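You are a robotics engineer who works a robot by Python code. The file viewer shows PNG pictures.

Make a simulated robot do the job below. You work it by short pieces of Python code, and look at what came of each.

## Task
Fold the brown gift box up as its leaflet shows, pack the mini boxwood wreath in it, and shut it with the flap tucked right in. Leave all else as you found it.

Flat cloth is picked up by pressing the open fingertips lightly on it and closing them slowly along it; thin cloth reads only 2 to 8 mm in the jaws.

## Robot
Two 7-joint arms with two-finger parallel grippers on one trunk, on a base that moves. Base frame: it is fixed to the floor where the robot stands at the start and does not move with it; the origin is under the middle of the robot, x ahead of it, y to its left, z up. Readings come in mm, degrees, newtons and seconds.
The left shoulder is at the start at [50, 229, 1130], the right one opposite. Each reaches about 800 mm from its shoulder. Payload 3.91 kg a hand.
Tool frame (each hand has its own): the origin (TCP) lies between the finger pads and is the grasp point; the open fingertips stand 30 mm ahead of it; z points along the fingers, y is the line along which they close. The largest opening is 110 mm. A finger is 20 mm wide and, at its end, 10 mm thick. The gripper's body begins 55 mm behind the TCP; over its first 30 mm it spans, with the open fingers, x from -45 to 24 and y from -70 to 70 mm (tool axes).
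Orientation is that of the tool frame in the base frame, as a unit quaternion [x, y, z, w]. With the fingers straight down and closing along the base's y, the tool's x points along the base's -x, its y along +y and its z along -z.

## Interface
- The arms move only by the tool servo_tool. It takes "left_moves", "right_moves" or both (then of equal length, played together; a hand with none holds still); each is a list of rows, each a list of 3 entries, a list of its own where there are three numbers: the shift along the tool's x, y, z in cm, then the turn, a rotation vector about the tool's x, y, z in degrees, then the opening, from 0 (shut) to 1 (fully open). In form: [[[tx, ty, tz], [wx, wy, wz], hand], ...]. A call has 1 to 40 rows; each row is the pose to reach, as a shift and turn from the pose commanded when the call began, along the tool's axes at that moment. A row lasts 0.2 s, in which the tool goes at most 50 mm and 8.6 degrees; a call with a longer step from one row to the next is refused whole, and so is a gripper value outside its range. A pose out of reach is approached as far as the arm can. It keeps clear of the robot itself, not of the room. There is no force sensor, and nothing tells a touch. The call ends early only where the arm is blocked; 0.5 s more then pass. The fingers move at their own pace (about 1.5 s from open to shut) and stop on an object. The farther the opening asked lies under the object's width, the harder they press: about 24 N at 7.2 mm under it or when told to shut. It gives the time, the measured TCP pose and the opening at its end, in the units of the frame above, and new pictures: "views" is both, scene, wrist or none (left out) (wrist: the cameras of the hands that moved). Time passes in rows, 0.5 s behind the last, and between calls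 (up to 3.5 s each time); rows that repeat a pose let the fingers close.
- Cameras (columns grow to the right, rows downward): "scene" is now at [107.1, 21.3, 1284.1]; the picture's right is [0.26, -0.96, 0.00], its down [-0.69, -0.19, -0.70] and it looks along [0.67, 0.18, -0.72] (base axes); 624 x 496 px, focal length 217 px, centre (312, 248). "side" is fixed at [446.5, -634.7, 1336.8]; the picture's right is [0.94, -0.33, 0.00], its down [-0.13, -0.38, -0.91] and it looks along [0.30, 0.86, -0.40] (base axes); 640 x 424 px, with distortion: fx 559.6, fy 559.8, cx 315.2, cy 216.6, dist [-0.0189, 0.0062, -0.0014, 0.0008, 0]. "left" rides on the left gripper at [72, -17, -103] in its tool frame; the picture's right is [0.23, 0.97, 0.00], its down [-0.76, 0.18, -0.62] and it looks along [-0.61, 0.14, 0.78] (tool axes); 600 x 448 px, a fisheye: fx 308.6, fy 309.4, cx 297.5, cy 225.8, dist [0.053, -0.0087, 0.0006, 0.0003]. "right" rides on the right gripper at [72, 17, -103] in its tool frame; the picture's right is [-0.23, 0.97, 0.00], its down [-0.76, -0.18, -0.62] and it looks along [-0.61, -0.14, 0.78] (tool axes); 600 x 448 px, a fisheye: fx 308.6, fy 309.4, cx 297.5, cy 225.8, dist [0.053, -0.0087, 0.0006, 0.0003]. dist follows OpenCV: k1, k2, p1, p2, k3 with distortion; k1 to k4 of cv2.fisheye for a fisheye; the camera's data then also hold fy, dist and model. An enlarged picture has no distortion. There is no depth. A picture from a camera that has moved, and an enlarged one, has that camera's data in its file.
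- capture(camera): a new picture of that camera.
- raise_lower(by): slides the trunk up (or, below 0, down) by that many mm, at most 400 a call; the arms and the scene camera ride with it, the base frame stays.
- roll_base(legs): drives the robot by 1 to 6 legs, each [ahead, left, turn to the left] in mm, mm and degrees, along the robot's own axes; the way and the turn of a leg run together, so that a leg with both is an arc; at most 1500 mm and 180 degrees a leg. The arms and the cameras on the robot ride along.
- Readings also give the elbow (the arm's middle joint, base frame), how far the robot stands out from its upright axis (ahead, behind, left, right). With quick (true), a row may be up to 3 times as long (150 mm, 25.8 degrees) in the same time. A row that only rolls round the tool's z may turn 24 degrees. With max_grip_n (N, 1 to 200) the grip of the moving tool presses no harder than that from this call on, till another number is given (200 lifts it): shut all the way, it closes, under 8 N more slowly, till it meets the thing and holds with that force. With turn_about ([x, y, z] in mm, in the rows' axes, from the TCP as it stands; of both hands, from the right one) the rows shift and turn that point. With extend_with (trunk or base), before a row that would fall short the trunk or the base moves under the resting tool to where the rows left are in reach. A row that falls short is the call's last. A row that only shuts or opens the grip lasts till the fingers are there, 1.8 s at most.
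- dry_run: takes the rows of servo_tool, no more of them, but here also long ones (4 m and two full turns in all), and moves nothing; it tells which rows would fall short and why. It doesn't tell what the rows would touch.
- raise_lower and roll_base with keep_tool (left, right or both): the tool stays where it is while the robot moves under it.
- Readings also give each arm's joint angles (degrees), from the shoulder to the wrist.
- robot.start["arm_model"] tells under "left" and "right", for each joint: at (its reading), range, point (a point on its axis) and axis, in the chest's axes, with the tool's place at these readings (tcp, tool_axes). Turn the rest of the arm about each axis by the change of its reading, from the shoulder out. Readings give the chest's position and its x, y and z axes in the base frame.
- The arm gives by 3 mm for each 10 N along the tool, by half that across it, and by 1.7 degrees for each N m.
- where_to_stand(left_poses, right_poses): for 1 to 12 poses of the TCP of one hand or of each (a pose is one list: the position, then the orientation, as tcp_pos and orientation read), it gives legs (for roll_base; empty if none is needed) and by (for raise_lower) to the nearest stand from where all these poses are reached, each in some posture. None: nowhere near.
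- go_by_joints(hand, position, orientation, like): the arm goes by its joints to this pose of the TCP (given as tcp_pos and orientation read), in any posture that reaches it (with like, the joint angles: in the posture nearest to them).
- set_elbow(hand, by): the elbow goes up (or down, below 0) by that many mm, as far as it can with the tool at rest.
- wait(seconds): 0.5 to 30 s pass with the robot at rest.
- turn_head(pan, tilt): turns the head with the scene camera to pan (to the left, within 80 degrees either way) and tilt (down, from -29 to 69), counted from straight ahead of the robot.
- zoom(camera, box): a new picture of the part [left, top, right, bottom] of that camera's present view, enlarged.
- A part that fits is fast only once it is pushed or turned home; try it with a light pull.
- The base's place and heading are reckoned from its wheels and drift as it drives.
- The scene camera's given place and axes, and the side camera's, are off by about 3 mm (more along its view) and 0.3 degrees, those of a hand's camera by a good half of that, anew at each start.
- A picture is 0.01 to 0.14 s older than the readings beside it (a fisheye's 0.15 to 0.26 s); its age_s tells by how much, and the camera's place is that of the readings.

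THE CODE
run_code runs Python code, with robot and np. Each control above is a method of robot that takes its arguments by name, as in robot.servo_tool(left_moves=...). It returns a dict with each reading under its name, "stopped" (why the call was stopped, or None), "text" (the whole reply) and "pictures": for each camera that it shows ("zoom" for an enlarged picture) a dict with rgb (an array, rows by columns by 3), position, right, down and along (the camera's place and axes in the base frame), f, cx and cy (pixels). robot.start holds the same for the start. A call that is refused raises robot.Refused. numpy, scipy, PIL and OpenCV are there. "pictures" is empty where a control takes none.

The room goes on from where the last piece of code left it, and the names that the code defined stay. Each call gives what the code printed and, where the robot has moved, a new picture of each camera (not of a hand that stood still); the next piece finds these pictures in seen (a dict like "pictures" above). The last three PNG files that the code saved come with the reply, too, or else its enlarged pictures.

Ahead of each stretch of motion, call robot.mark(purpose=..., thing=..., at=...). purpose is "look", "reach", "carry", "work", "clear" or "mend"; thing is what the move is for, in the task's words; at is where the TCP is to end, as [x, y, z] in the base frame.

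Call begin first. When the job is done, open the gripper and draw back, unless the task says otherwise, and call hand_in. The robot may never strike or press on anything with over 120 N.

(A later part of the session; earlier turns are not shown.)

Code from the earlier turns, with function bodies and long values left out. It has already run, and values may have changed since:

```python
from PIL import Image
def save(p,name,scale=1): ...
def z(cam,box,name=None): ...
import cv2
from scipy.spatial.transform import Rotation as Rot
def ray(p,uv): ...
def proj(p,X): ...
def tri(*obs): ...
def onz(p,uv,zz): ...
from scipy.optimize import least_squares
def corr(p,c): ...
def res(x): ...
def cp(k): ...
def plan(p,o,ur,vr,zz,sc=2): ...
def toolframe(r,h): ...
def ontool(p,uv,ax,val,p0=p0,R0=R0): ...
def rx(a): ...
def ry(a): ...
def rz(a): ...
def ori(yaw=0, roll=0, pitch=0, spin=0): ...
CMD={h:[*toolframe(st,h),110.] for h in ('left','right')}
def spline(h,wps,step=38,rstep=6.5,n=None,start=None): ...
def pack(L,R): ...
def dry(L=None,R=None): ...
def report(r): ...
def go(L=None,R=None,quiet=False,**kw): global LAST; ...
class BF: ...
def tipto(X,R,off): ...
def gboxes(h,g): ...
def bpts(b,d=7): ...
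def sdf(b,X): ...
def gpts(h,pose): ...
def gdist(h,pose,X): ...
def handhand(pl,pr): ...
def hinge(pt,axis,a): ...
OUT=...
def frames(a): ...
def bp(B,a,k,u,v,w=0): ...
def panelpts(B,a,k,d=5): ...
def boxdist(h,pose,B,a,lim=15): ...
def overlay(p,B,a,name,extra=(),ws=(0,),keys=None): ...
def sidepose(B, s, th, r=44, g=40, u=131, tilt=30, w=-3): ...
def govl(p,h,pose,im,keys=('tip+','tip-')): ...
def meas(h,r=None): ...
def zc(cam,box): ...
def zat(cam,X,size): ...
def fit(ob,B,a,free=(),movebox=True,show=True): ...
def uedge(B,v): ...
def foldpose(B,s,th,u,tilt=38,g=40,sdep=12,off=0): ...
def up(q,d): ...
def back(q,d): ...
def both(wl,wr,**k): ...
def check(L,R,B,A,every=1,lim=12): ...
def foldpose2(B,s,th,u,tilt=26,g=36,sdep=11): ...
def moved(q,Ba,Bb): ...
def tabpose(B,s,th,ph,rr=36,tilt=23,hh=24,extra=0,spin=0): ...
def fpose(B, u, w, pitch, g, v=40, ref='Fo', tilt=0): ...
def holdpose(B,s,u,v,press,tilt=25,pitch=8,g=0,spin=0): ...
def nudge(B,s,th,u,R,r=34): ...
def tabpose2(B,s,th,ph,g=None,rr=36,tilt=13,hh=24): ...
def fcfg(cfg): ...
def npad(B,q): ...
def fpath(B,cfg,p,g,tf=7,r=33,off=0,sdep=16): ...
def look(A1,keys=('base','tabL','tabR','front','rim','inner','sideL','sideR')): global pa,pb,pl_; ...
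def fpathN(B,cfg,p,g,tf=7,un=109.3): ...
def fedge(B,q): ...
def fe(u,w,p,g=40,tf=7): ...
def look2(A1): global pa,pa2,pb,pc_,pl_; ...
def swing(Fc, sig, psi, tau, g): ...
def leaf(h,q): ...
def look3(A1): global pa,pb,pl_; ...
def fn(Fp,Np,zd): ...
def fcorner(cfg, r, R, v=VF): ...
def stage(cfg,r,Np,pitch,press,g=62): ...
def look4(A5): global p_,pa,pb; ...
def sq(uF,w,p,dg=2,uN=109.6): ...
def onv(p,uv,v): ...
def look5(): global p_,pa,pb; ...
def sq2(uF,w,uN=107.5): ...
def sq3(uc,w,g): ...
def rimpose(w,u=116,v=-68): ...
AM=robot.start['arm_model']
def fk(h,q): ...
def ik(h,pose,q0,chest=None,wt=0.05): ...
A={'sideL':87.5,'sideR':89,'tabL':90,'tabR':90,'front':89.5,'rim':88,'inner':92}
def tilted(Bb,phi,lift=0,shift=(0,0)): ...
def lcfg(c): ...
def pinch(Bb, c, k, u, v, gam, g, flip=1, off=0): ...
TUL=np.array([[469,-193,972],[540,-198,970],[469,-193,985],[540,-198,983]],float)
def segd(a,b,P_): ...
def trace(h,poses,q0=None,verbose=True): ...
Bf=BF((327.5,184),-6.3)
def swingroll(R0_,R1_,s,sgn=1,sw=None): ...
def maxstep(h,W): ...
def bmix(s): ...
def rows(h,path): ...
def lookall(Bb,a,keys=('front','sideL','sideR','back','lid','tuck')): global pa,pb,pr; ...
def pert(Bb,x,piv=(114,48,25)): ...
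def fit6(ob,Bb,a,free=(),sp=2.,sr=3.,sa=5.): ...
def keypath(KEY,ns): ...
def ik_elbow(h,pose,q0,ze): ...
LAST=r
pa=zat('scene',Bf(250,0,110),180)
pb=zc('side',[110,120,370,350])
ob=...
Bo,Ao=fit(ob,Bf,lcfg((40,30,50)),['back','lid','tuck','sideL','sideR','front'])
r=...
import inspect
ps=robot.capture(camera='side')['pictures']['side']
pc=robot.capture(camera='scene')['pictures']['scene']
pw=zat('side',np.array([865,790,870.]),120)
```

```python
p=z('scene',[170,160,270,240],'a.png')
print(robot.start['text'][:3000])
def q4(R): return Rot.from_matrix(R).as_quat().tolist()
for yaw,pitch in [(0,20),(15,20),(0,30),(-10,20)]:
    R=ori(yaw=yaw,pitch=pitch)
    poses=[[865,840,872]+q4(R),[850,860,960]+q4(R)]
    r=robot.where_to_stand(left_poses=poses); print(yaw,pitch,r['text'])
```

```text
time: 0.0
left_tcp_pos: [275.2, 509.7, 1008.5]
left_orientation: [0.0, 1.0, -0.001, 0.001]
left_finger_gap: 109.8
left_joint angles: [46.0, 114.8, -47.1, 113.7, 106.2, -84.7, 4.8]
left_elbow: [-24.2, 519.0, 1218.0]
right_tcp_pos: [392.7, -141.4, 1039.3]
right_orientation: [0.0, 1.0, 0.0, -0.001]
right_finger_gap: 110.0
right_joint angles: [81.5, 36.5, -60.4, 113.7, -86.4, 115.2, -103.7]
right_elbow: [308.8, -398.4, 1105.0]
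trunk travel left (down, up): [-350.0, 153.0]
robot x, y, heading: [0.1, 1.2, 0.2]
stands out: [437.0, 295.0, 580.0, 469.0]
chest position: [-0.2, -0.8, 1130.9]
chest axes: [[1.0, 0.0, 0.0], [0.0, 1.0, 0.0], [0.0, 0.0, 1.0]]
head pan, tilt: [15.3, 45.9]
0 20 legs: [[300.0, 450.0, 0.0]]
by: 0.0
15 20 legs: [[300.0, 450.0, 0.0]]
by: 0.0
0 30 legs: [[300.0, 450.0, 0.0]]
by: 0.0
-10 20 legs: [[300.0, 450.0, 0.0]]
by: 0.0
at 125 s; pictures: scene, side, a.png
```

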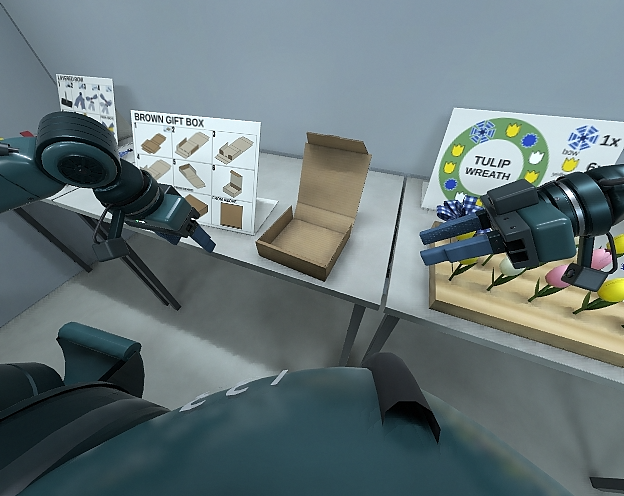

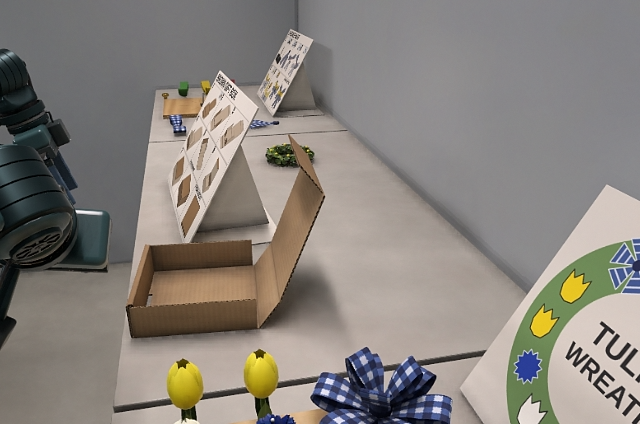

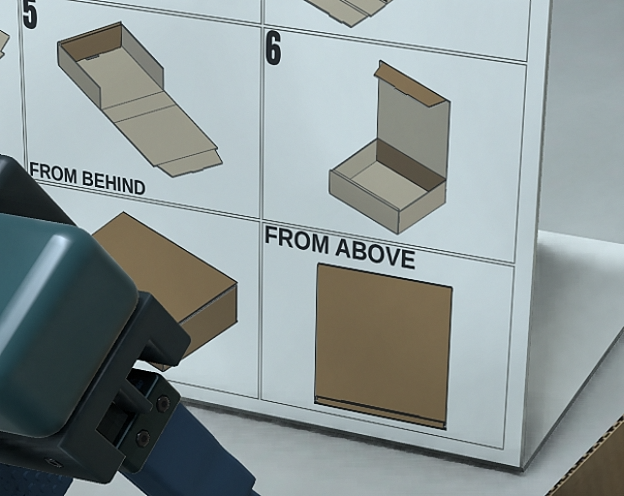

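```python
print(AM['left'])
q0=np.array(LAST['left_joint angles'])
for bx,by in [(120,600),(150,600),(180,600),(200,600),(150,650)]:
    ch=np.array([bx,by,1130.])
    for pitch in (20,25,30):
        tgt=[np.array([865,840,880.]),ori(pitch=pitch),70]
        st=[CMD['left'][0]+[bx,by,0],CMD['left'][1],70]
        q=q0.copy()
        for s in spline('left',[tgt],start=st,step=40): q,e,J=ik('left',s,q,chest=ch)
        print(bx,by,pitch,np.round(q).astype(int),round(e,1),'elbow',J[3].round(),'wrist',J[5].round())
```

```text
{'at': [46.02, 114.81, -47.14, 113.75, 106.18, -84.71, 4.84], 'range': [[-66.0, 170.0], [-23.0, 147.0], [-147.0, 147.0], [2.0, 144.0], [-164.0, 164.0], [-115.0, 115.0], [-172.0, 172.0]], 'point': [[50.0, 164.6, 0.0], [50.0, 229.0, 0.0], [21.9, 313.4, 27.1], [-24.6, 516.5, 90.9], [72.8, 527.6, 87.6], [275.2, 510.4, 68.7], [275.2, 510.4, 13.7]], 'axis': [[0.0, -1.0, 0.0], [0.6945, 0.0, 0.7195], [0.3019, -0.9077, -0.2914], [-0.0648, 0.2854, -0.9562], [-0.9922, 0.0841, 0.0923], [-0.0844, -0.9964, -0.0002], [0.0, -0.0002, 1.0]], 'slides': [False, False, False, False, False, False, False], 'tcp': [275.2, 510.5, -121.3], 'tool_axes': [[-1.0, 0.0001, 0.0], [0.0001, 1.0, 0.0002], [0.0, 0.0002, -1.0]]}
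120 600 20 [ 83   5 -93   8  91 -59   3] 11.8 elbow [ 478.  834. 1092.] wrist [ 777.  839. 1055.]
120 600 25 [ 83   5 -92   8  90 -56   3] 4.5 elbow [ 478.  835. 1090.] wrist [ 776.  840. 1051.]
120 600 30 [ 83  12 -94  23  86 -52  13] 0.1 elbow [ 475.  874. 1089.] wrist [ 770.  840. 1045.]
150 600 20 [ 84  13 -95  25  89 -63  13] 0.0 elbow [ 505.  881. 1098.] wrist [ 800.  840. 1059.]
150 600 25 [ 85  20 -97  38  85 -57  22] 0.0 elbow [ 497.  914. 1100.] wrist [ 785.  840. 1052.]
150 600 30 [ 85  24 -98  46  79 -52  29] 0.0 elbow [ 490.  935. 1100.] wrist [ 770.  840. 1045.]
180 600 20 [ 86  24 -98  47  85 -62  26] 0.0 elbow [ 520.  938. 1108.] wrist [ 800.  840. 1059.]
180 600 25 [ 86  28 -99  55  81 -57  32] 0.0 elbow [ 513.  956. 1108.] wrist [ 785.  840. 1052.]
180 600 30 [  86   31 -100   61   75  -53   38] 0.0 elbow [ 506.  970. 1108.] wrist [ 770.  840. 1045.]
200 600 20 [  87   29 -100   57   83  -62   32] 0.0 elbow [ 530.  962. 1113.] wrist [ 800.  840. 1059.]
200 600 25 [  87   32 -100   63   78  -57   37] 0.0 elbow [ 523.  976. 1113.] wrist [ 785.  840. 1052.]
200 600 30 [  87   34 -101   68   72  -53   43] 0.0 elbow [ 517.  987. 1112.] wrist [ 770.  840. 1045.]
150 650 20 [ 84   8 -95  23  88 -63  17] 0.1 elbow [ 508.  901. 1097.] wrist [ 800.  840. 1059.]
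150 650 25 [ 85  14 -97  37  82 -58  27] 0.0 elbow [ 504.  936. 1099.] wrist [ 785.  840. 1052.]
150 650 30 [ 85  18 -98  46  77 -53  34] 0.0 elbow [ 499.  958. 1099.] wrist [ 770.  840. 1045.]
at 125 s; pictures: none, as the robot has not moved
```

```python
robot.mark(purpose='reach',thing='mini boxwood wreath',at=[500,965,1010])
r=robot.roll_base(legs=[[165,630,0]]); LAST=r
print(r['text'])
```

```text
time: 131.2
left_tcp_pos: [498.6, 966.4, 1010.4]
left_orientation: [-0.002, 0.988, 0.001, 0.156]
left_finger_gap: 69.9
left_joint angles: [110.4, 91.1, -95.3, 137.7, 87.8, -88.1, 46.5]
left_elbow: [225.6, 1168.5, 1133.0]
right_tcp_pos: [529.3, 538.1, 1079.4]
right_orientation: [-0.573, 0.688, 0.351, 0.272]
right_finger_gap: 43.2
right_joint angles: [140.0, 53.7, -136.2, 123.0, -18.3, 38.9, 125.3]
right_elbow: [351.8, 161.1, 1270.1]
trunk travel left (down, up): [-350.0, 153.0]
robot x, y, heading: [160.8, 626.7, 0.6]
stands out: [427.0, 295.0, 602.0, 543.0]
chest position: [164.0, 630.1, 1129.0]
chest axes: [[1.0, 0.0052, 0.0], [-0.0052, 1.0, -0.0003], [0.0, 0.0003, 1.0]]
head pan, tilt: [15.3, 45.9]
at 131 s; pictures: scene, right, left, side
```

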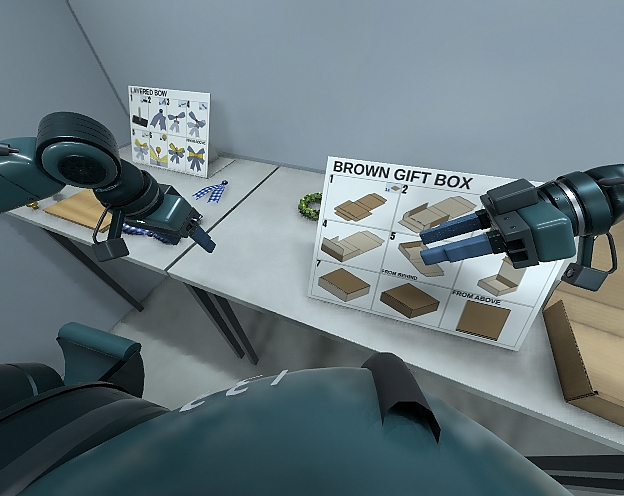

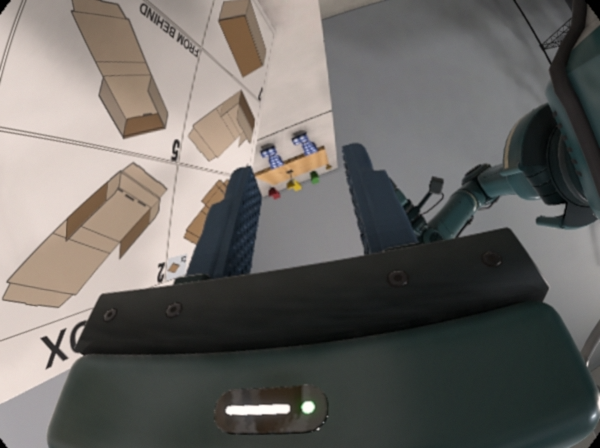

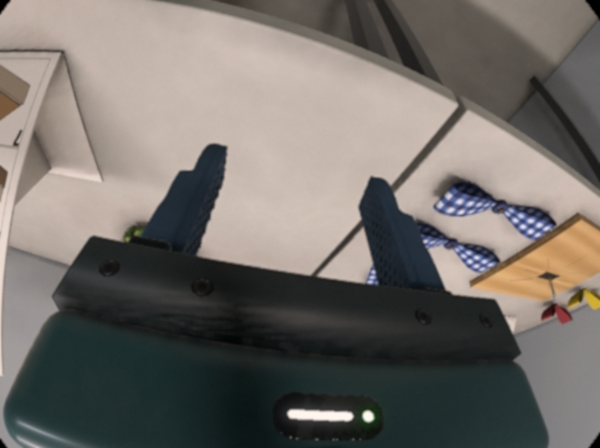

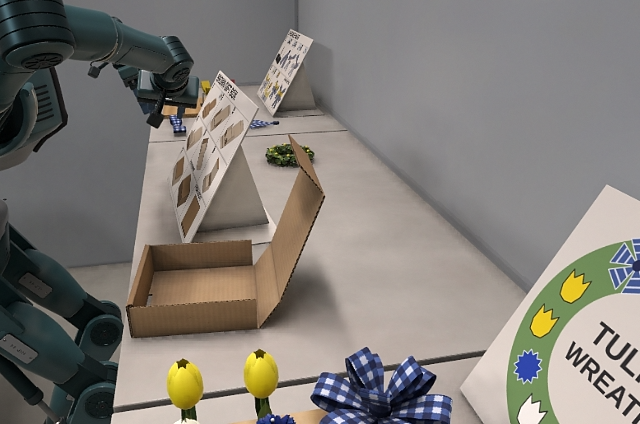

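```python
def resync(r,old):
    # old: (chest pos, heading) before the drive
    ax=np.array(r['chest axes']); hd=np.degrees(np.arctan2(ax[0][1],ax[0][0])); c=np.array(r['chest position'],float)
    Rz=rz(hd-old[1])
    for h in ('left','right'):
        p=Rz@(CMD[h][0]-np.r_[old[0][:2],0])+np.r_[c[:2],0]
        CMD[h]=[p,Rz@CMD[h][1],CMD[h][2]]
    return c,hd
ST=resync(LAST,(np.array([0.3,-0.7,1130]),0.0)); report(LAST)
pw=zat('scene',np.array([865,800,870.]),70); save(pw,'a.png')
pd=zat('side',np.array([865,790,870.]),100); save(pd,'b.png')
p=z('scene',[300,240,470,345],'c.png')
```

```text
left pos [ 498.6  966.4 1010.4] err [ 1.65 -1.14  0.4 ] rot err [ 0.08  0.05 -0.05] gap 69.9 q [110.4, 91.1, -95.3, 137.7, 87.8, -88.1, 46.5] elbow [225.6, 1168.5, 1133.0]
right pos [ 529.3  538.1 1079.4] err [0.11 0.4  1.4 ] rot err [ 0.09 -0.14  0.4 ] gap 43.2 q [140.0, 53.7, -136.2, 123.0, -18.3, 38.9, 125.3] elbow [351.8, 161.1, 1270.1]
t 131.2 stopped None chest [164.0, 630.1, 1129.0]
at 131 s; pictures: a.png, b.png, c.png
```

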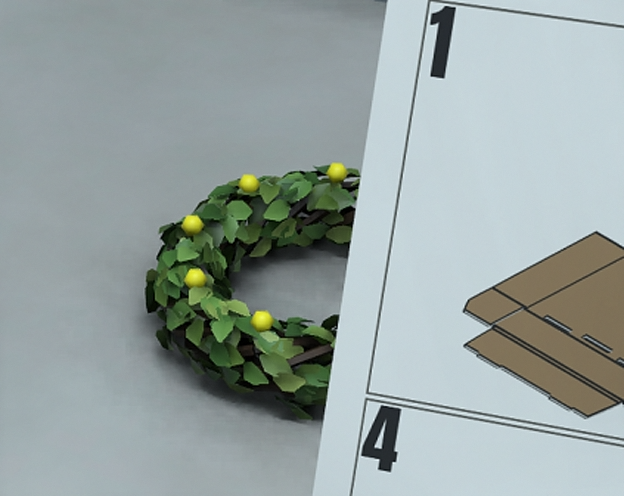

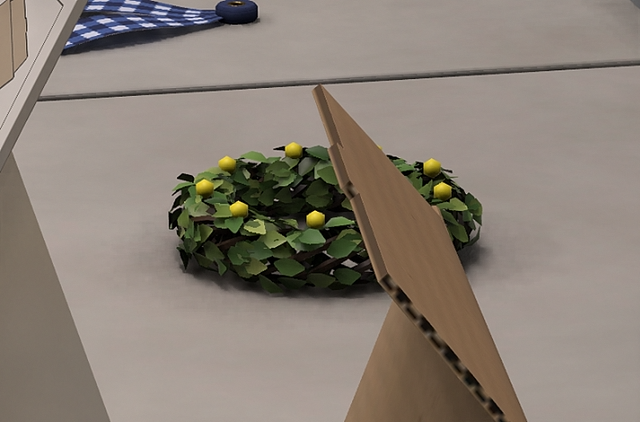

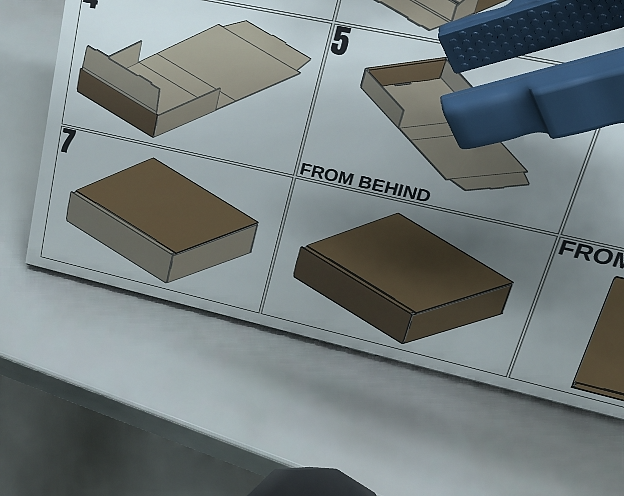

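```python
sb=[(262,321),(195,278),(192,225),(249,184),(337,172)]
db=[(315,219),(238,209),(204,187),(227,164),(293,150),(380,150),(432,167),(442,190)]
for zz in (882,886,890):
    S=np.array([onz(pw,u,zz) for u in sb]); D=np.array([onz(pd,u,zz) for u in db])
    def circ(P):
        s=least_squares(lambda x:np.hypot(P[:,0]-x[0],P[:,1]-x[1])-x[2],[865,790,50]); return s.x,s.fun
    print(zz,'scene',S[:,:2].round().tolist(),circ(S)); print('   side',D[:,:2].round().tolist(),circ(D))
for i,j in zip(range(5),range(2,7)): print(tri((pw,sb[i]),(pd,db[j])))
# outer edge
for u in [(147,290),(160,340),(165,230),(215,185)]: print('outer',onz(pw,u,868))
for u in [(232,280),(255,250)]: print('inner',onz(pw,u,862))
```

```text
882 scene [[813.0, 809.0], [832.0, 840.0], [865.0, 851.0], [898.0, 838.0], [915.0, 808.0]] (array([863.83, 799.29,  51.81]), array([ 0.02, -0.1 ,  0.16, -0.12,  0.04]))
   side [[848.0, 743.0], [821.0, 766.0], [815.0, 801.0], [834.0, 831.0], [867.0, 842.0], [903.0, 830.0], [917.0, 798.0], [911.0, 765.0]] (array([866.53, 791.14,  51.91]), array([ 0.22,  0.18,  0.19, -0.43, -0.81,  1.78, -0.73, -0.4 ]))
886 scene [[808.0, 808.0], [826.0, 838.0], [859.0, 849.0], [891.0, 837.0], [909.0, 806.0]] (array([857.99, 797.86,  51.29]), array([ 0.02, -0.1 ,  0.16, -0.11,  0.04]))
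   side [[844.0, 730.0], [818.0, 754.0], [812.0, 788.0], [830.0, 818.0], [863.0, 829.0], [899.0, 817.0], [913.0, 786.0], [907.0, 752.0]] (array([862.83, 778.56,  51.45]), array([ 0.22,  0.18,  0.19, -0.42, -0.8 ,  1.77, -0.73, -0.4 ]))
890 scene [[802.0, 806.0], [821.0, 836.0], [853.0, 847.0], [885.0, 835.0], [902.0, 805.0]] (array([852.14, 796.43,  50.78]), array([ 0.02, -0.1 ,  0.15, -0.11,  0.03]))
   side [[841.0, 718.0], [814.0, 741.0], [809.0, 776.0], [827.0, 805.0], [860.0, 816.0], [895.0, 804.0], [909.0, 773.0], [903.0, 740.0]] (array([859.13, 765.97,  50.99]), array([ 0.22,  0.18,  0.18, -0.42, -0.8 ,  1.75, -0.72, -0.39]))
(array([817.71, 810.62, 878.75]), [0.2, 0.2])
(array([836.47, 841.48, 878.69]), [0.0, 0.0])
(array([869.94, 853.  , 878.56]), [0.2, 0.2])
(array([906.31, 840.9 , 877.69]), [1.1, 1.1])
(array([920.75, 809.06, 878.48]), [0.1, 0.1])
outer [839.07 861.39 868.  ]
outer [810.68 847.12 868.  ]
outer [879.02 867.14 868.  ]
outer [914.96 857.68 868.  ]
inner [862.02 835.12 862.  ]
inner [883.75 832.2  862.  ]
at 131 s; pictures: none, as the robot has not moved
```

```python
WC=np.array([867.,800.,865.])
Rg=ori(pitch=22)
def wgrasp(WC,g,R=Rg): 
    tip=WC+[0,52,0]+R[:,2]*(9/np.cos(np.radians(22)))
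    return [tipto(tip,R,[0,0,30]),R,g]
G=wgrasp(WC,62); P=back(G,65)
W1=[np.array([690,925,990.]),ori(pitch=20),66]
L=spline('left',[W1,P],step=42)
print(G[0],P[0],len(L),[leaf('left',l) for l in L])
q=np.array(LAST['left_joint angles'])
for s in L+[G]:
    q,e,J=ik('left',s,q)
    print(np.round(q).astype(int),round(e,1),J[3].round(),J[5].round(), round(segd(J[3],J[5],np.array([[672,747,1116.],[640,747,1060]]))-55))
dry(L+[G])
```

```text
[859.4  852.   883.82] [835.05 852.   944.08] 12 [63.7, 36.8, 4.0, -28.6, -61.0, -92.8, -124.3, -156.2, -188.2, -220.3, -246.6, -255.4]
[110  90 -95 136  87 -88  47] 0.0 [ 234. 1169. 1134.] [ 448.  966. 1190.] 264
[109  85 -96 131  86 -86  47] 0.0 [ 261. 1166. 1143.] [ 477.  962. 1189.] 244
[108  78 -97 125  85 -83  47] 0.0 [ 293. 1159. 1151.] [ 512.  956. 1186.] 217
[106  72 -98 118  84 -81  47] 0.0 [ 323. 1148. 1157.] [ 546.  948. 1182.] 191
[104  66 -98 111  83 -79  46] 0.0 [ 352. 1135. 1161.] [ 579.  939. 1177.] 167
[103  61 -99 104  83 -77  45] 0.0 [ 379. 1120. 1164.] [ 612.  929. 1171.] 145
[101  55 -99  97  83 -75  43] 0.0 [ 405. 1102. 1164.] [ 643.  918. 1165.] 125
[ 99  49 -99  89  83 -73  42] 0.0 [ 430. 1080. 1162.] [ 674.  905. 1156.] 108
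[ 98  43 -99  81  83 -71  40] 0.0 [ 453. 1055. 1158.] [ 704.  890. 1146.] 94
[ 95  36 -99  71  83 -69  37] 0.0 [ 475. 1026. 1151.] [ 733.  872. 1134.] 86
[ 94  30 -98  63  83 -67  35] 0.0 [ 491.  998. 1144.] [ 756.  857. 1124.] 82
[ 93  28 -98  59  84 -67  34] 0.0 [ 496.  988. 1141.] [ 764.  852. 1120.] 80
[ 86  21 -98  45  84 -61  27] 0.0 [ 509.  954. 1107.] [ 788.  852. 1060.] 90
every row is in reach
at 131 s; pictures: scene, side
```

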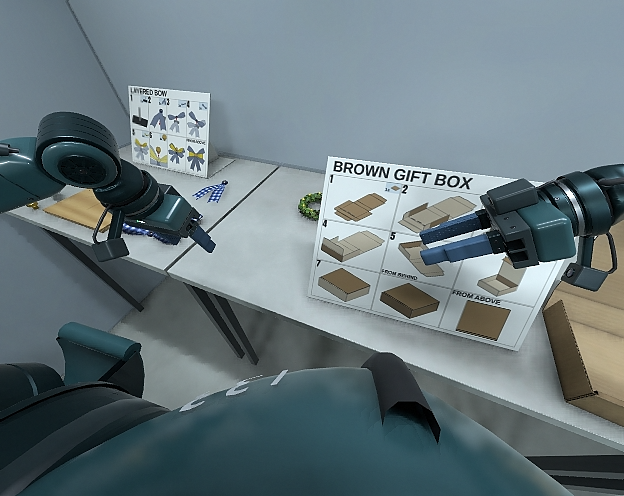

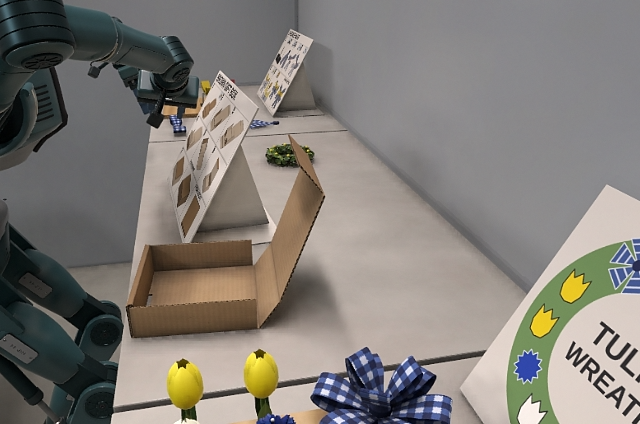

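```python
robot.mark(purpose='reach',thing='mini boxwood wreath',at=G[0].round().tolist())
r=go(L=L)
pl=robot.capture(camera='left')['pictures']['left']
im=np.ascontiguousarray(pl['rgb']).copy()
th=np.radians(np.arange(0,360,10))
for rad,zz in((52,880),(67,865),(36,865)):
    for q_ in proj(pl,np.stack([WC[0]+rad*np.cos(th),WC[1]+rad*np.sin(th),0*th+zz],1)): cv2.circle(im,(int(q_[0]),int(q_[1])),1,(255,0,0),-1)
Image.fromarray(im).resize((1200,896)).save('a.png')
```

```text
left pos [837.3 850.5 945.4] err [ 2.25 -1.5   1.32] rot err [ 0.25 -0.01 -0.07] gap 62.7 q [93.0, 27.0, -98.0, 58.0, 83.8, -67.1, 33.1] elbow [496.4, 984.8, 1140.3]
right pos [ 529.3  537.9 1079.3] err [0.11 0.2  1.3 ] rot err [ 0.09 -0.14  0.4 ] gap 43.2 q [140.2, 53.7, -136.1, 122.9, -18.2, 39.0, 125.4] elbow [350.5, 159.8, 1268.7]
t 134.6 stopped None chest [164.1, 629.6, 1128.6]
at 135 s; pictures: scene, left, side, a.png
```

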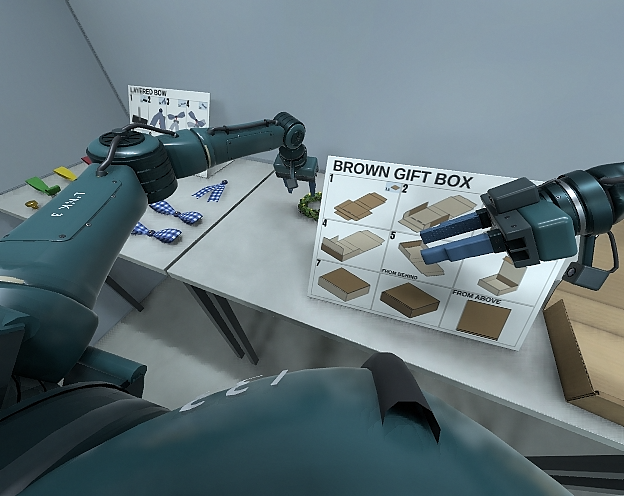

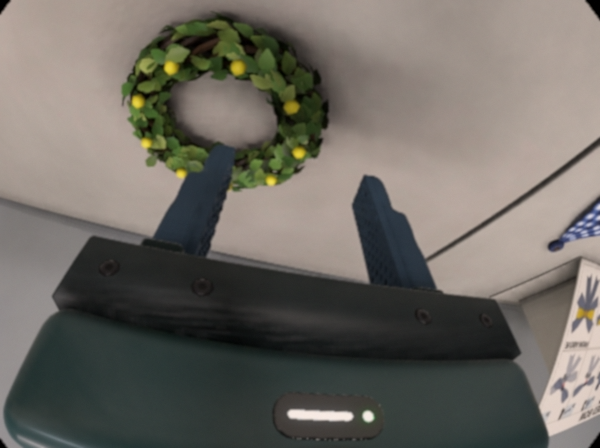

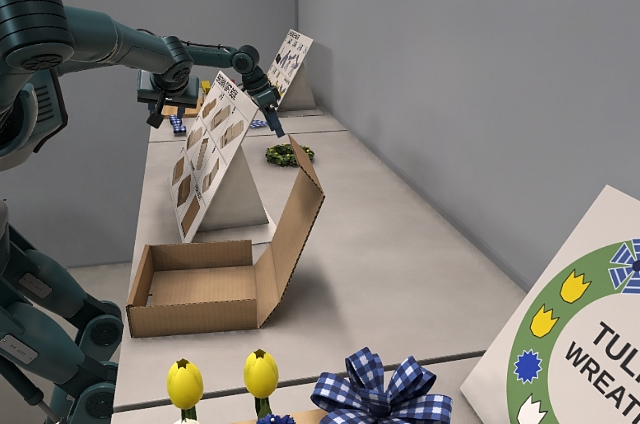

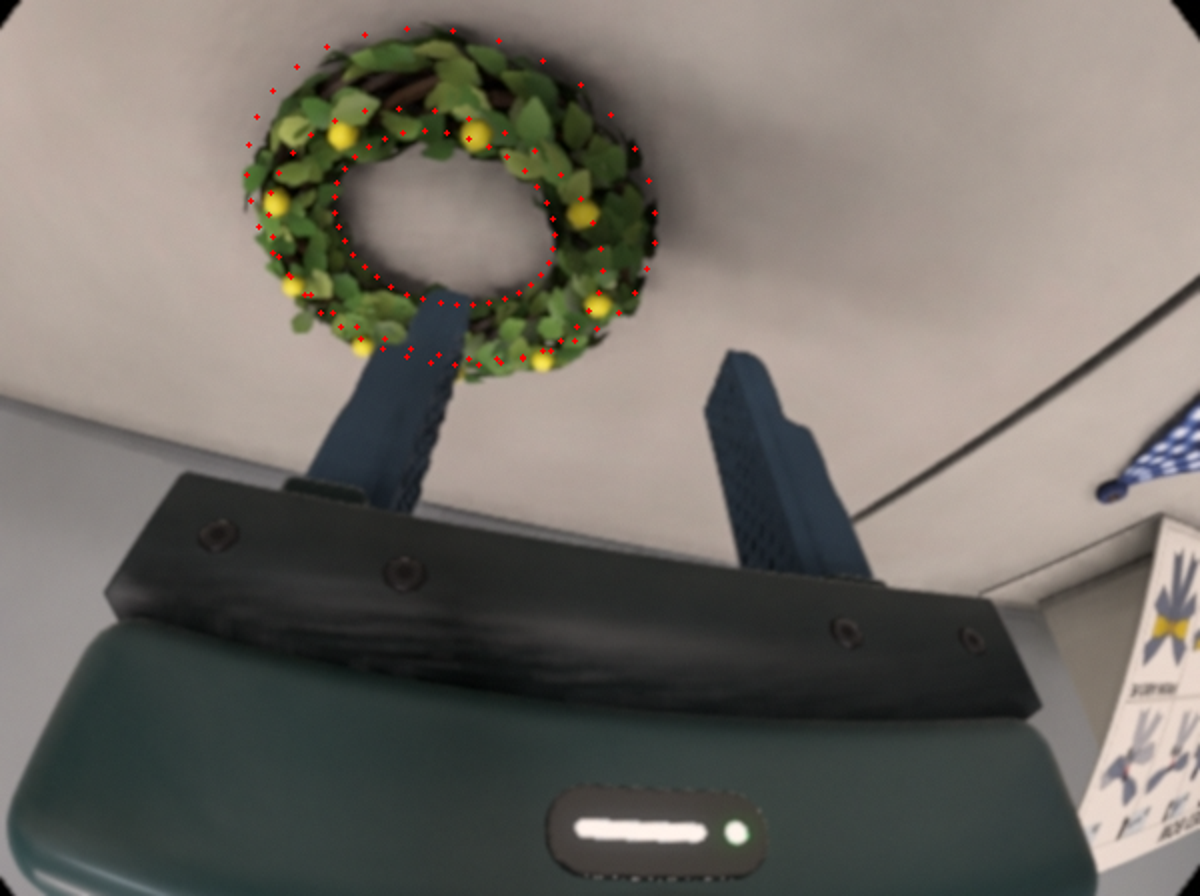

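```python
hb=np.array([(475,135),(583,215),(598,306),(542,362),(362,348),(292,287),(276,203),(342,136)])/2-0.25
for i in range(4): print(tri((pl,hb[i]),(pw,sb[i])))
for zz in (878,880,882,884):
    H=np.array([onz(pl,u,zz) for u in hb]); print(zz,circ(H))
```

```text
(array([821.39, 810.77, 876.67]), [1.1, 1.1])
(array([841.49, 842.37, 875.67]), [0.8, 0.8])
(array([877.57, 854.57, 874.14]), [1.1, 1.1])
(array([907.89, 840.64, 877.03]), [1.5, 1.5])
878 (array([874.12, 800.04,  53.36]), array([ 0.26,  0.23, -0.08, -0.28,  0.2 ,  0.17, -0.18, -0.33]))
880 (array([872.03, 800.54,  52.58]), array([ 0.26,  0.23, -0.08, -0.27,  0.2 ,  0.17, -0.17, -0.33]))
882 (array([869.94, 801.03,  51.79]), array([ 0.25,  0.22, -0.07, -0.27,  0.2 ,  0.16, -0.17, -0.32]))
884 (array([867.85, 801.52,  51.01]), array([ 0.25,  0.22, -0.07, -0.27,  0.19,  0.16, -0.17, -0.32]))
at 135 s; pictures: none, as the robot has not moved
```

```python
WC=np.array([869.,802.,864.5]); G=wgrasp(WC,62)
L=spline('left',[G],step=25)
r=go(L=L+[[G[0],G[1],0]],max_grip_n=12)
```

```text
left pos [861.5 852.7 884. ] err [ 0.1  -1.3   0.68] rot err [0.11 0.1  0.02] gap 33.2 q [85.5, 20.0, -96.5, 43.1, 83.3, -61.5, 25.9] elbow [510.7, 946.3, 1099.4]
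right pos [ 529.3  537.9 1079.4] err [0.11 0.2  1.4 ] rot err [ 0.09 -0.14  0.4 ] gap 43.2 q [140.2, 53.7, -136.1, 122.9, -18.2, 39.0, 125.4] elbow [350.5, 159.8, 1268.7]
t 137.7 stopped None chest [164.1, 629.6, 1128.6]
at 138 s; pictures: scene, left, side
```

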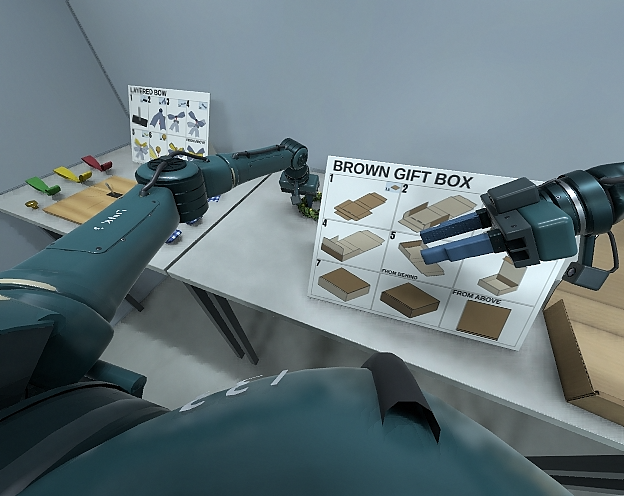

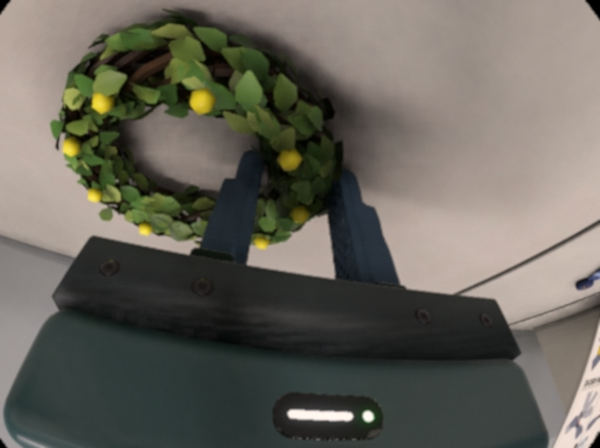

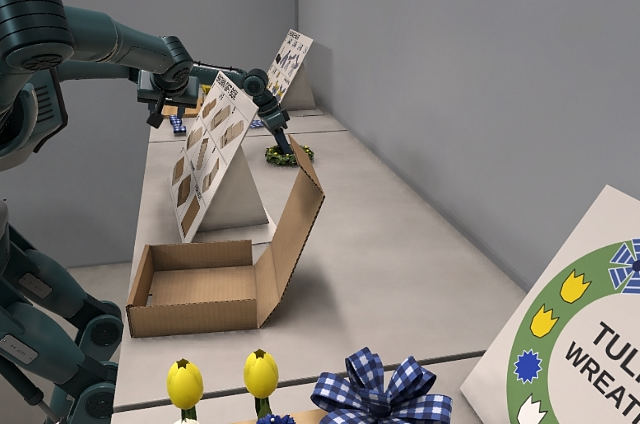

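```python
plw=robot.capture(camera='left')['pictures']['left']; save(plw,'a.png',2)
Gm=meas('left')
def tuckpose(B,cfg,s,v,pitch=35,yaw=-15,off=0):
    # far edge of the shut fingertips on the tuck's outer face, s mm from its crease
    a=lcfg(cfg); X=bp(B,a,'tuck',519.6+s,v,-3-off); R=B.R@ori(yaw=yaw,pitch=pitch)
    return [tipto(X,R,[-9,0,29.5]),R,0]
cf=[(53.8,14.6,60),(65,30,60),(75,45,60),(82,60,60),(86,72,60),(87,79,105)]
for bx,by in [(30,40),(60,40),(60,100),(80,100),(60,140)]:
    ch=np.array([bx,by,1130.]); print('stand',bx,by)
    q=np.array(LAST['right_joint angles']); prev=[np.array([365+bx,-95+by,1078.]),CMD['right'][1],44]
    for c in cf:
        ps=pinch(Bo,c,'lid',440,-68,38,0,1)
        for s in spline('right',[ps],start=prev,step=60,rstep=15): q,e,J=ik('right',s,q,chest=ch)
        prev=ps
        print('  R',c,np.round(q).astype(int),round(e,1),'el',J[3].round(),'wr',J[5].round(),'tul',round(min(segd(J[3],J[5],TUL)-55-18,gdist('right',ps,TUL)[0]-18)))
    q=np.array([110.4,91.1,-95.3,137.7,87.8,-88.1,46.5]); prev=[np.array([335+bx,335+by,1010.]),ori(pitch=18),0]
    Rw=Bo.R@Rg
    for ps in [[Bo(205,50,34),Rw,0],tuckpose(Bo,(86,72,60),28,-30),tuckpose(Bo,(87,79,105),28,-30)]:
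        for s in spline('left',[ps],start=prev,step=60,rstep=15): q,e,J=ik('left',s,q,chest=ch)
        prev=ps; print('  L',np.round(q).astype(int),round(e,1),'el',J[3].round(),'wr',J[5].round(),'leaf',leaf('left',ps))
for c in [(86,72,60),(86,72,105),(87,79,105)]:
    l=tuckpose(Bo,c,28,-30); r_=pinch(Bo,c,'lid',440,-68,38,0,1)
    print(c,handhand(l,r_),boxdist('left',l,Bo,lcfg(c)),boxdist('right',r_,Bo,lcfg(c)),Bo.inv(bp(Bo,lcfg(c),'tuck',573.4,0,-3)))
```

```text
stand 30 40
  R (53.8, 14.6, 60) [  94    4 -122   24   -3   75  117] 0.1 el [ 390. -192. 1141.] wr [ 681. -122. 1107.] tul 74
  R (65, 30, 60) [ 111   22 -125   78  -14   31  109] 0.0 el [ 358. -289. 1225.] wr [ 570.  -99. 1127.] tul 70
  R (75, 45, 60) [ 122   21 -137  104  -22   -6  104] 0.0 el [ 338. -288. 1272.] wr [ 469.  -79. 1101.] tul 73
  R (82, 60, 60) [ 123   12 -145  117  -21  -39   91] 0.0 el [ 346. -245. 1280.] wr [ 399.  -65. 1045.] tul 73
  R (86, 72, 60) [ 116    6 -149  119  -23  -61   80] 0.0 el [ 366. -211. 1250.] wr [364. -58. 991.] tul 78
  R (87, 79, 105) [ 111    3 -151  118  -25  -71   74] 0.0 el [ 375. -195. 1226.] wr [353. -56. 960.] tul 82
  L [  91   44 -103  107   68  -65   58] 0.0 el [ 317.  469. 1128.] wr [ 468.  218. 1063.] leaf 56.7
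  L [ 98  52 -98 141  59 -70  70] 0.0 el [ 286.  500. 1155.] wr [ 314.  202. 1128.] leaf 199.9
  L [  93   50 -102  137   51  -67   70] 0.0 el [ 293.  495. 1137.] wr [ 327.  199. 1094.] leaf 177.4
stand 60 40
  R (53.8, 14.6, 60) [ 100   13 -122   47   -4   63  118] 0.0 el [ 413. -242. 1172.] wr [ 681. -122. 1107.] tul 82
  R (65, 30, 60) [ 114   24 -127   87  -15   26  112] 0.0 el [ 378. -303. 1238.] wr [ 570.  -99. 1127.] tul 70
  R (75, 45, 60) [ 126   21 -139  111  -21  -11  106] 0.0 el [ 359. -286. 1289.] wr [ 469.  -79. 1101.] tul 73
  R (82, 60, 60) [ 125   10 -147  123  -19  -45   92] 0.0 el [ 371. -233. 1293.] wr [ 399.  -65. 1045.] tul 73
  R (86, 72, 60) [ 118    3 -150  125  -21  -68   80] 0.0 el [ 393. -193. 1258.] wr [364. -58. 991.] tul 78
  R (87, 79, 105) [ 113   -1 -153  123  -23  -78   75] 0.0 el [ 403. -174. 1232.] wr [353. -56. 960.] tul 81
  L [  91   46 -104  114   65  -66   62] 0.0 el [ 338.  480. 1129.] wr [ 468.  218. 1063.] leaf 56.7
  L [ 98  52 -99 146  57 -73  74] 0.0 el [ 314.  501. 1156.] wr [ 314.  202. 1128.] leaf 199.9
  L [  93   51 -102  143   49  -70   75] 0.0 el [ 321.  497. 1136.] wr [ 327.  199. 1094.] leaf 177.4
stand 60 100
  R (53.8, 14.6, 60) [ 101   20 -124   49   -4   67  114] 0.0 el [ 404. -218. 1175.] wr [ 681. -122. 1107.] tul 82
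  R (65, 30, 60) [ 115   33 -128   90  -16   30  107] 0.0 el [ 358. -285. 1232.] wr [ 570.  -99. 1127.] tul 70
  R (75, 45, 60) [ 125   33 -140  114  -25   -5  101] 0.0 el [ 336. -288. 1272.] wr [ 469.  -79. 1101.] tul 73
  R (82, 60, 60) [ 124   26 -149  127  -27  -39   85] 0.0 el [ 355. -255. 1274.] wr [ 399.  -65. 1045.] tul 73
  R (86, 72, 60) [ 115   21 -151  129  -32  -62   72] 0.0 el [ 384. -230. 1237.] wr [364. -58. 991.] tul 78
  R (87, 79, 105) [ 109   18 -153  128  -36  -71   66] 0.0 el [ 397. -218. 1210.] wr [353. -56. 960.] tul 70
  L [  90   36 -103  110   65  -69   70] 0.0 el [ 372.  495. 1127.] wr [ 468.  218. 1063.] leaf 56.7
  L [ 98  36 -97 141  57 -78  84] 0.0 el [ 370.  495. 1162.] wr [ 314.  202. 1128.] leaf 199.9
  L [  93   35 -102  138   49  -75   84] 0.0 el [ 374.  493. 1140.] wr [ 327.  199. 1094.] leaf 177.4
stand 80 100
  R (53.8, 14.6, 60) [ 103   24 -124   59   -5   62  115] 0.0 el [ 415. -238. 1186.] wr [ 681. -122. 1107.] tul 82
  R (65, 30, 60) [ 117   35 -129   95  -17   27  109] 0.0 el [ 370. -294. 1238.] wr [ 570.  -99. 1127.] tul 70
  R (75, 45, 60) [ 128   33 -143  119  -25   -9  102] 0.0 el [ 350. -287. 1282.] wr [ 469.  -79. 1101.] tul 73
  R (82, 60, 60) [ 125   25 -150  131  -27  -43   86] 0.0 el [ 373. -249. 1282.] wr [ 399.  -65. 1045.] tul 73
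  R (86, 72, 60) [ 115   19 -153  133  -31  -67   72] 0.0 el [ 406. -221. 1240.] wr [364. -58. 991.] tul 77
  R (87, 79, 105) [ 109   16 -154  131  -35  -76   66] 0.0 el [ 419. -207. 1212.] wr [353. -56. 960.] tul 67
  L [  90   37 -103  115   63  -71   73] 0.0 el [ 389.  501. 1127.] wr [ 468.  218. 1063.] leaf 56.7
  L [ 98  35 -97 145  56 -81  88] 0.0 el [ 394.  490. 1163.] wr [ 314.  202. 1128.] leaf 199.9
  L [  93   34 -102  142   48  -78   88] 0.0 el [ 397.  488. 1140.] wr [ 327.  199. 1094.] leaf 177.4
stand 60 140
  R (53.8, 14.6, 60) [ 101   23 -125   49   -4   71  112] 0.0 el [ 398. -197. 1174.] wr [ 681. -122. 1107.] tul 82
  R (65, 30, 60) [ 115   39 -128   90  -17   34  104] 0.0 el [ 343. -270. 1226.] wr [ 570.  -99. 1127.] tul 70
  R (75, 45, 60) [ 125   42 -141  115  -28    0   98] 0.0 el [ 315. -285. 1256.] wr [ 469.  -79. 1101.] tul 73
  R (82, 60, 60) [ 124   37 -150  128  -33  -33   82] 0.0 el [ 330. -267. 1257.] wr [ 399.  -65. 1045.] tul 73
  R (86, 72, 60) [ 114   33 -152  131  -40  -55   69] 0.0 el [ 358. -252. 1220.] wr [364. -58. 991.] tul 78
  R (87, 79, 105) [ 108   32 -153  129  -45  -64   63] 0.0 el [ 372. -244. 1195.] wr [353. -56. 960.] tul 69
  L [  90   29 -102  107   65  -71   73] 0.0 el [ 391.  501. 1126.] wr [ 468.  218. 1063.] leaf 56.7
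  L [ 98  26 -97 137  57 -80  89] 0.0 el [ 394.  489. 1166.] wr [ 314.  202. 1128.] leaf 199.9
  L [  93   26 -101  133   50  -77   88] 0.0 el [ 397.  487. 1144.] wr [ 327.  199. 1094.] leaf 177.4
(86, 72, 60) (76.5, 'tip-', 'block') {'tuck': (-1.1, 'tip+')} {'lid': (-1.5, 'fin+')} [93.9   0.   85.07]
(86, 72, 105) (66.1, 'rail', 'block') {'lid': (14.0, 'fin+'), 'tuck': (-0.3, 'tip+')} {'lid': (-1.5, 'fin+')} [129.17   0.    63.8 ]
(87, 79, 105) (60.0, 'rail', 'block') {'front': (2.5, 'tip-'), 'rim': (0.8, 'tip+'), 'inner': (2.2, 'tip+'), 'lid': (10.5, 'fin+'), 'tuck': (-0.7, 'tip+')} {'sideR': (13.0, 'fin+'), 'lid': (-1.5, 'fin+')} [128.29  -0.    40.39]
at 138 s; pictures: a.png
```

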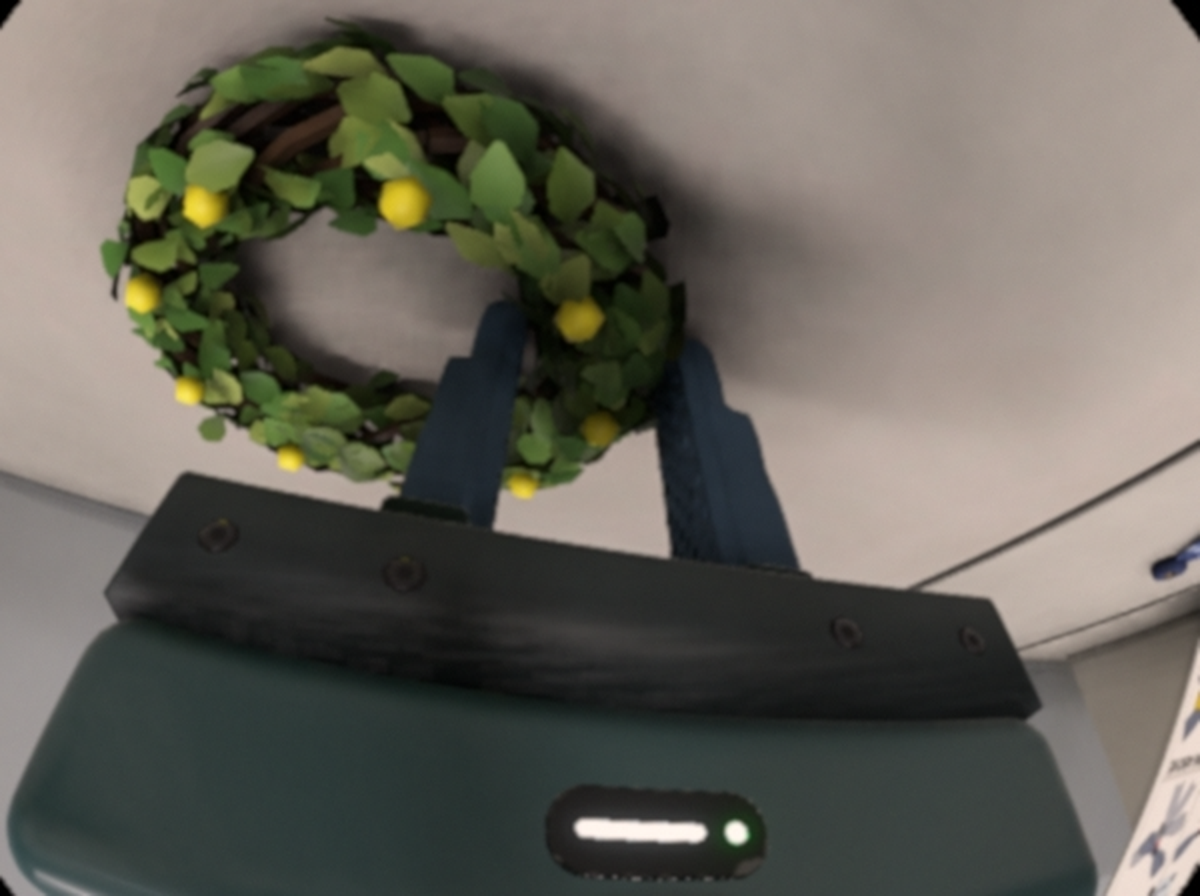

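```python
G0=[G[0],G[1],0]
wp=[up(G0,[-6,8,38]),[np.array([790,912,965.]),Rg,0],[np.array([620,950,1005.]),Rg,0],[np.array([494,960,1020.]),Rg,0]]
L=spline('left',wp,step=40)
dry(L)
robot.mark(purpose='carry',thing='mini boxwood wreath',at=[494,960,1020])
r=go(L=L)
```

```text
every row is in reach
left pos [ 495.8  957.1 1021.9] err [ 1.8 -2.9  1.9] rot err [ 0.25 -0.01 -0.07] gap 33.4 q [105.6, 91.8, -88.7, 141.0, 86.1, -86.7, 48.9] elbow [222.3, 1168.9, 1137.5]
right pos [ 529.3  537.9 1079.3] err [0.11 0.2  1.3 ] rot err [ 0.02 -0.18  0.12] gap 43.2 q [139.6, 53.8, -136.3, 123.1, -18.4, 38.6, 125.0] elbow [349.5, 158.8, 1272.2]
t 141.2 stopped None chest [165.0, 629.4, 1133.0]
at 141 s; pictures: scene, left, side
```

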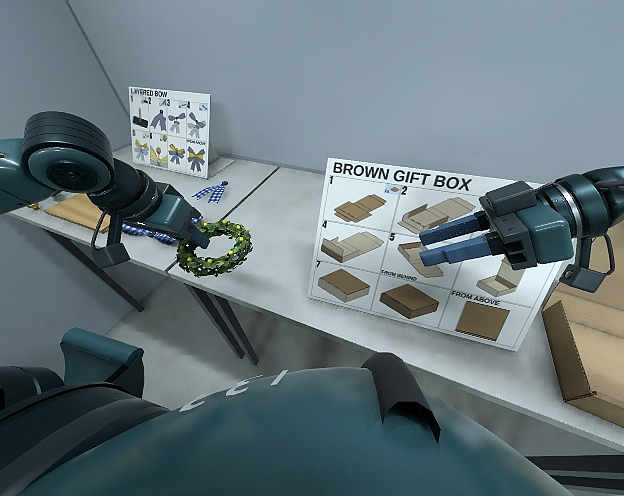

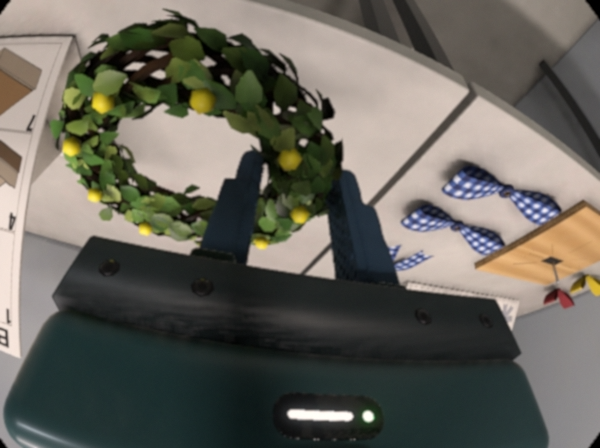

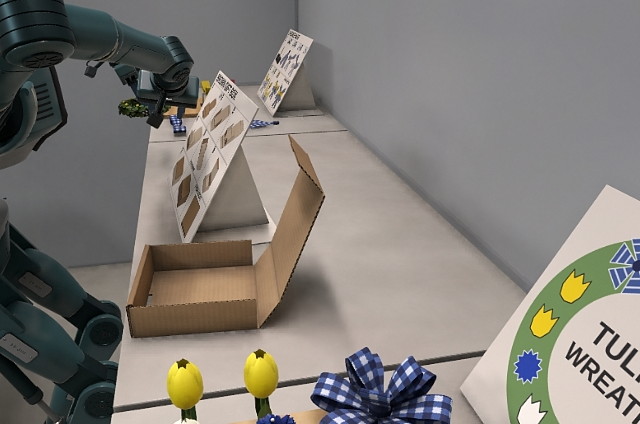

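```python
old=(np.array([164.3,629.7,1133]),0.3)
robot.mark(purpose='carry',thing='mini boxwood wreath',at=[380,410,1020])
r=robot.roll_base(legs=[[-117,-549,0]]); LAST=r
ST=resync(r,old); print(ST, r['robot x, y, heading']); report(r)
```

```text
(array([  47.6,   75.6, 1132.1]), np.float64(0.44689801725728706)) [47.1, 76.6, 0.6]
left pos [ 378.9  405.4 1019.8] err [ 2.45 -1.34 -0.2 ] rot err [0.2  0.1  0.01] gap 33.4 q [105.5, 91.8, -88.8, 140.9, 86.0, -86.6, 48.8] elbow [100.0, 613.3, 1137.7]
right pos [ 413.9  -15.5 1079.3] err [ 1.18 -0.03  1.3 ] rot err [ 0.05 -0.11  0.19] gap 43.2 q [139.6, 53.8, -136.3, 123.1, -18.4, 38.6, 125.0] elbow [237.8, -390.6, 1272.5]
t 146.5 stopped None chest [47.6, 75.6, 1132.1]
at 147 s; pictures: scene, right, left, side
```

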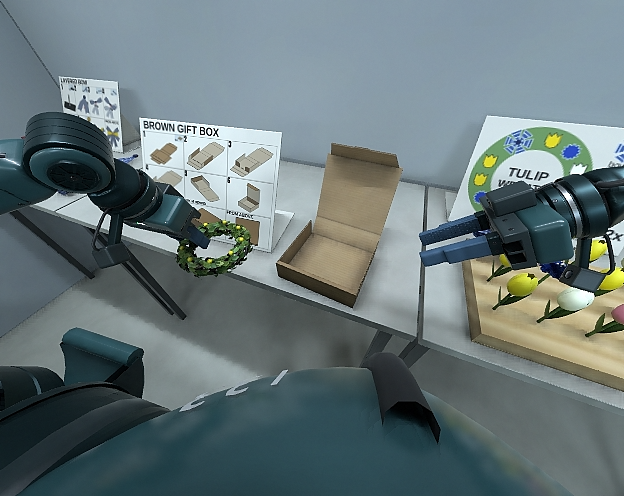

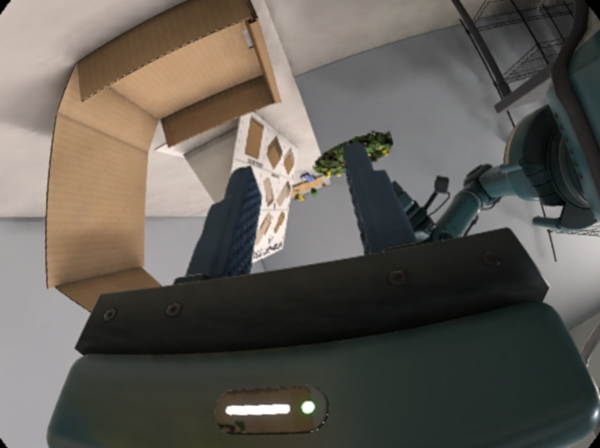

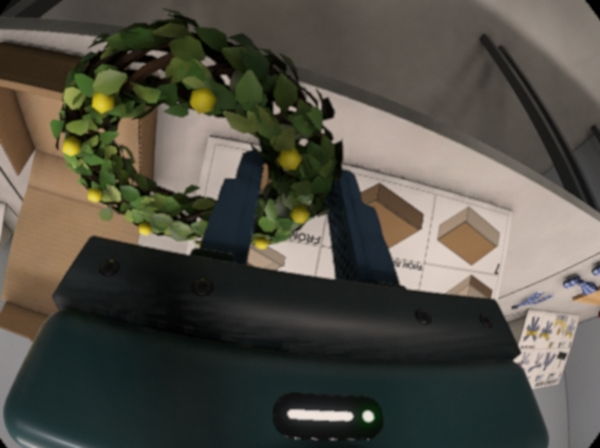

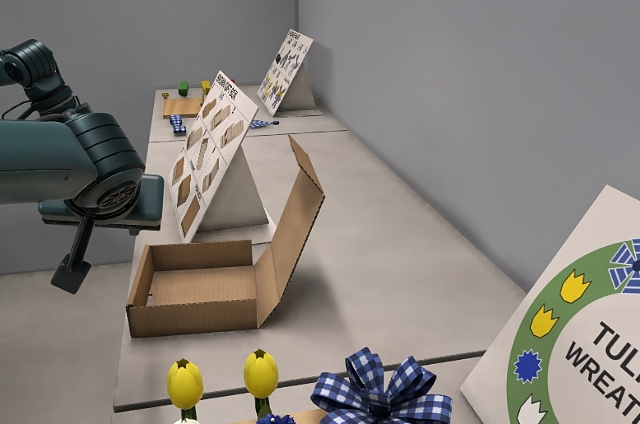

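```python
pa=zat('scene',bp(Bo,Ao,'back',300,0)+[-20,0,60],210); pb=zat('side',bp(Bo,Ao,'back',300,0)+[-20,0,100],330); pr=robot.capture(camera='right')['pictures']['right']
keys=('front','sideL','sideR','back','lid','tuck')
def big(im,name,s=2): Image.fromarray(im).resize((im.shape[1]*s,im.shape[0]*s),Image.LANCZOS).save(name)
big(overlay(pa,Bo,Ao,None,keys=keys),'a.png'); big(overlay(pb,Bo,Ao,None,keys=keys),'b.png'); big(overlay(pr,Bo,Ao,None,keys=keys),'c.png')
```

```text
at 147 s; pictures: a.png, b.png, c.png
```

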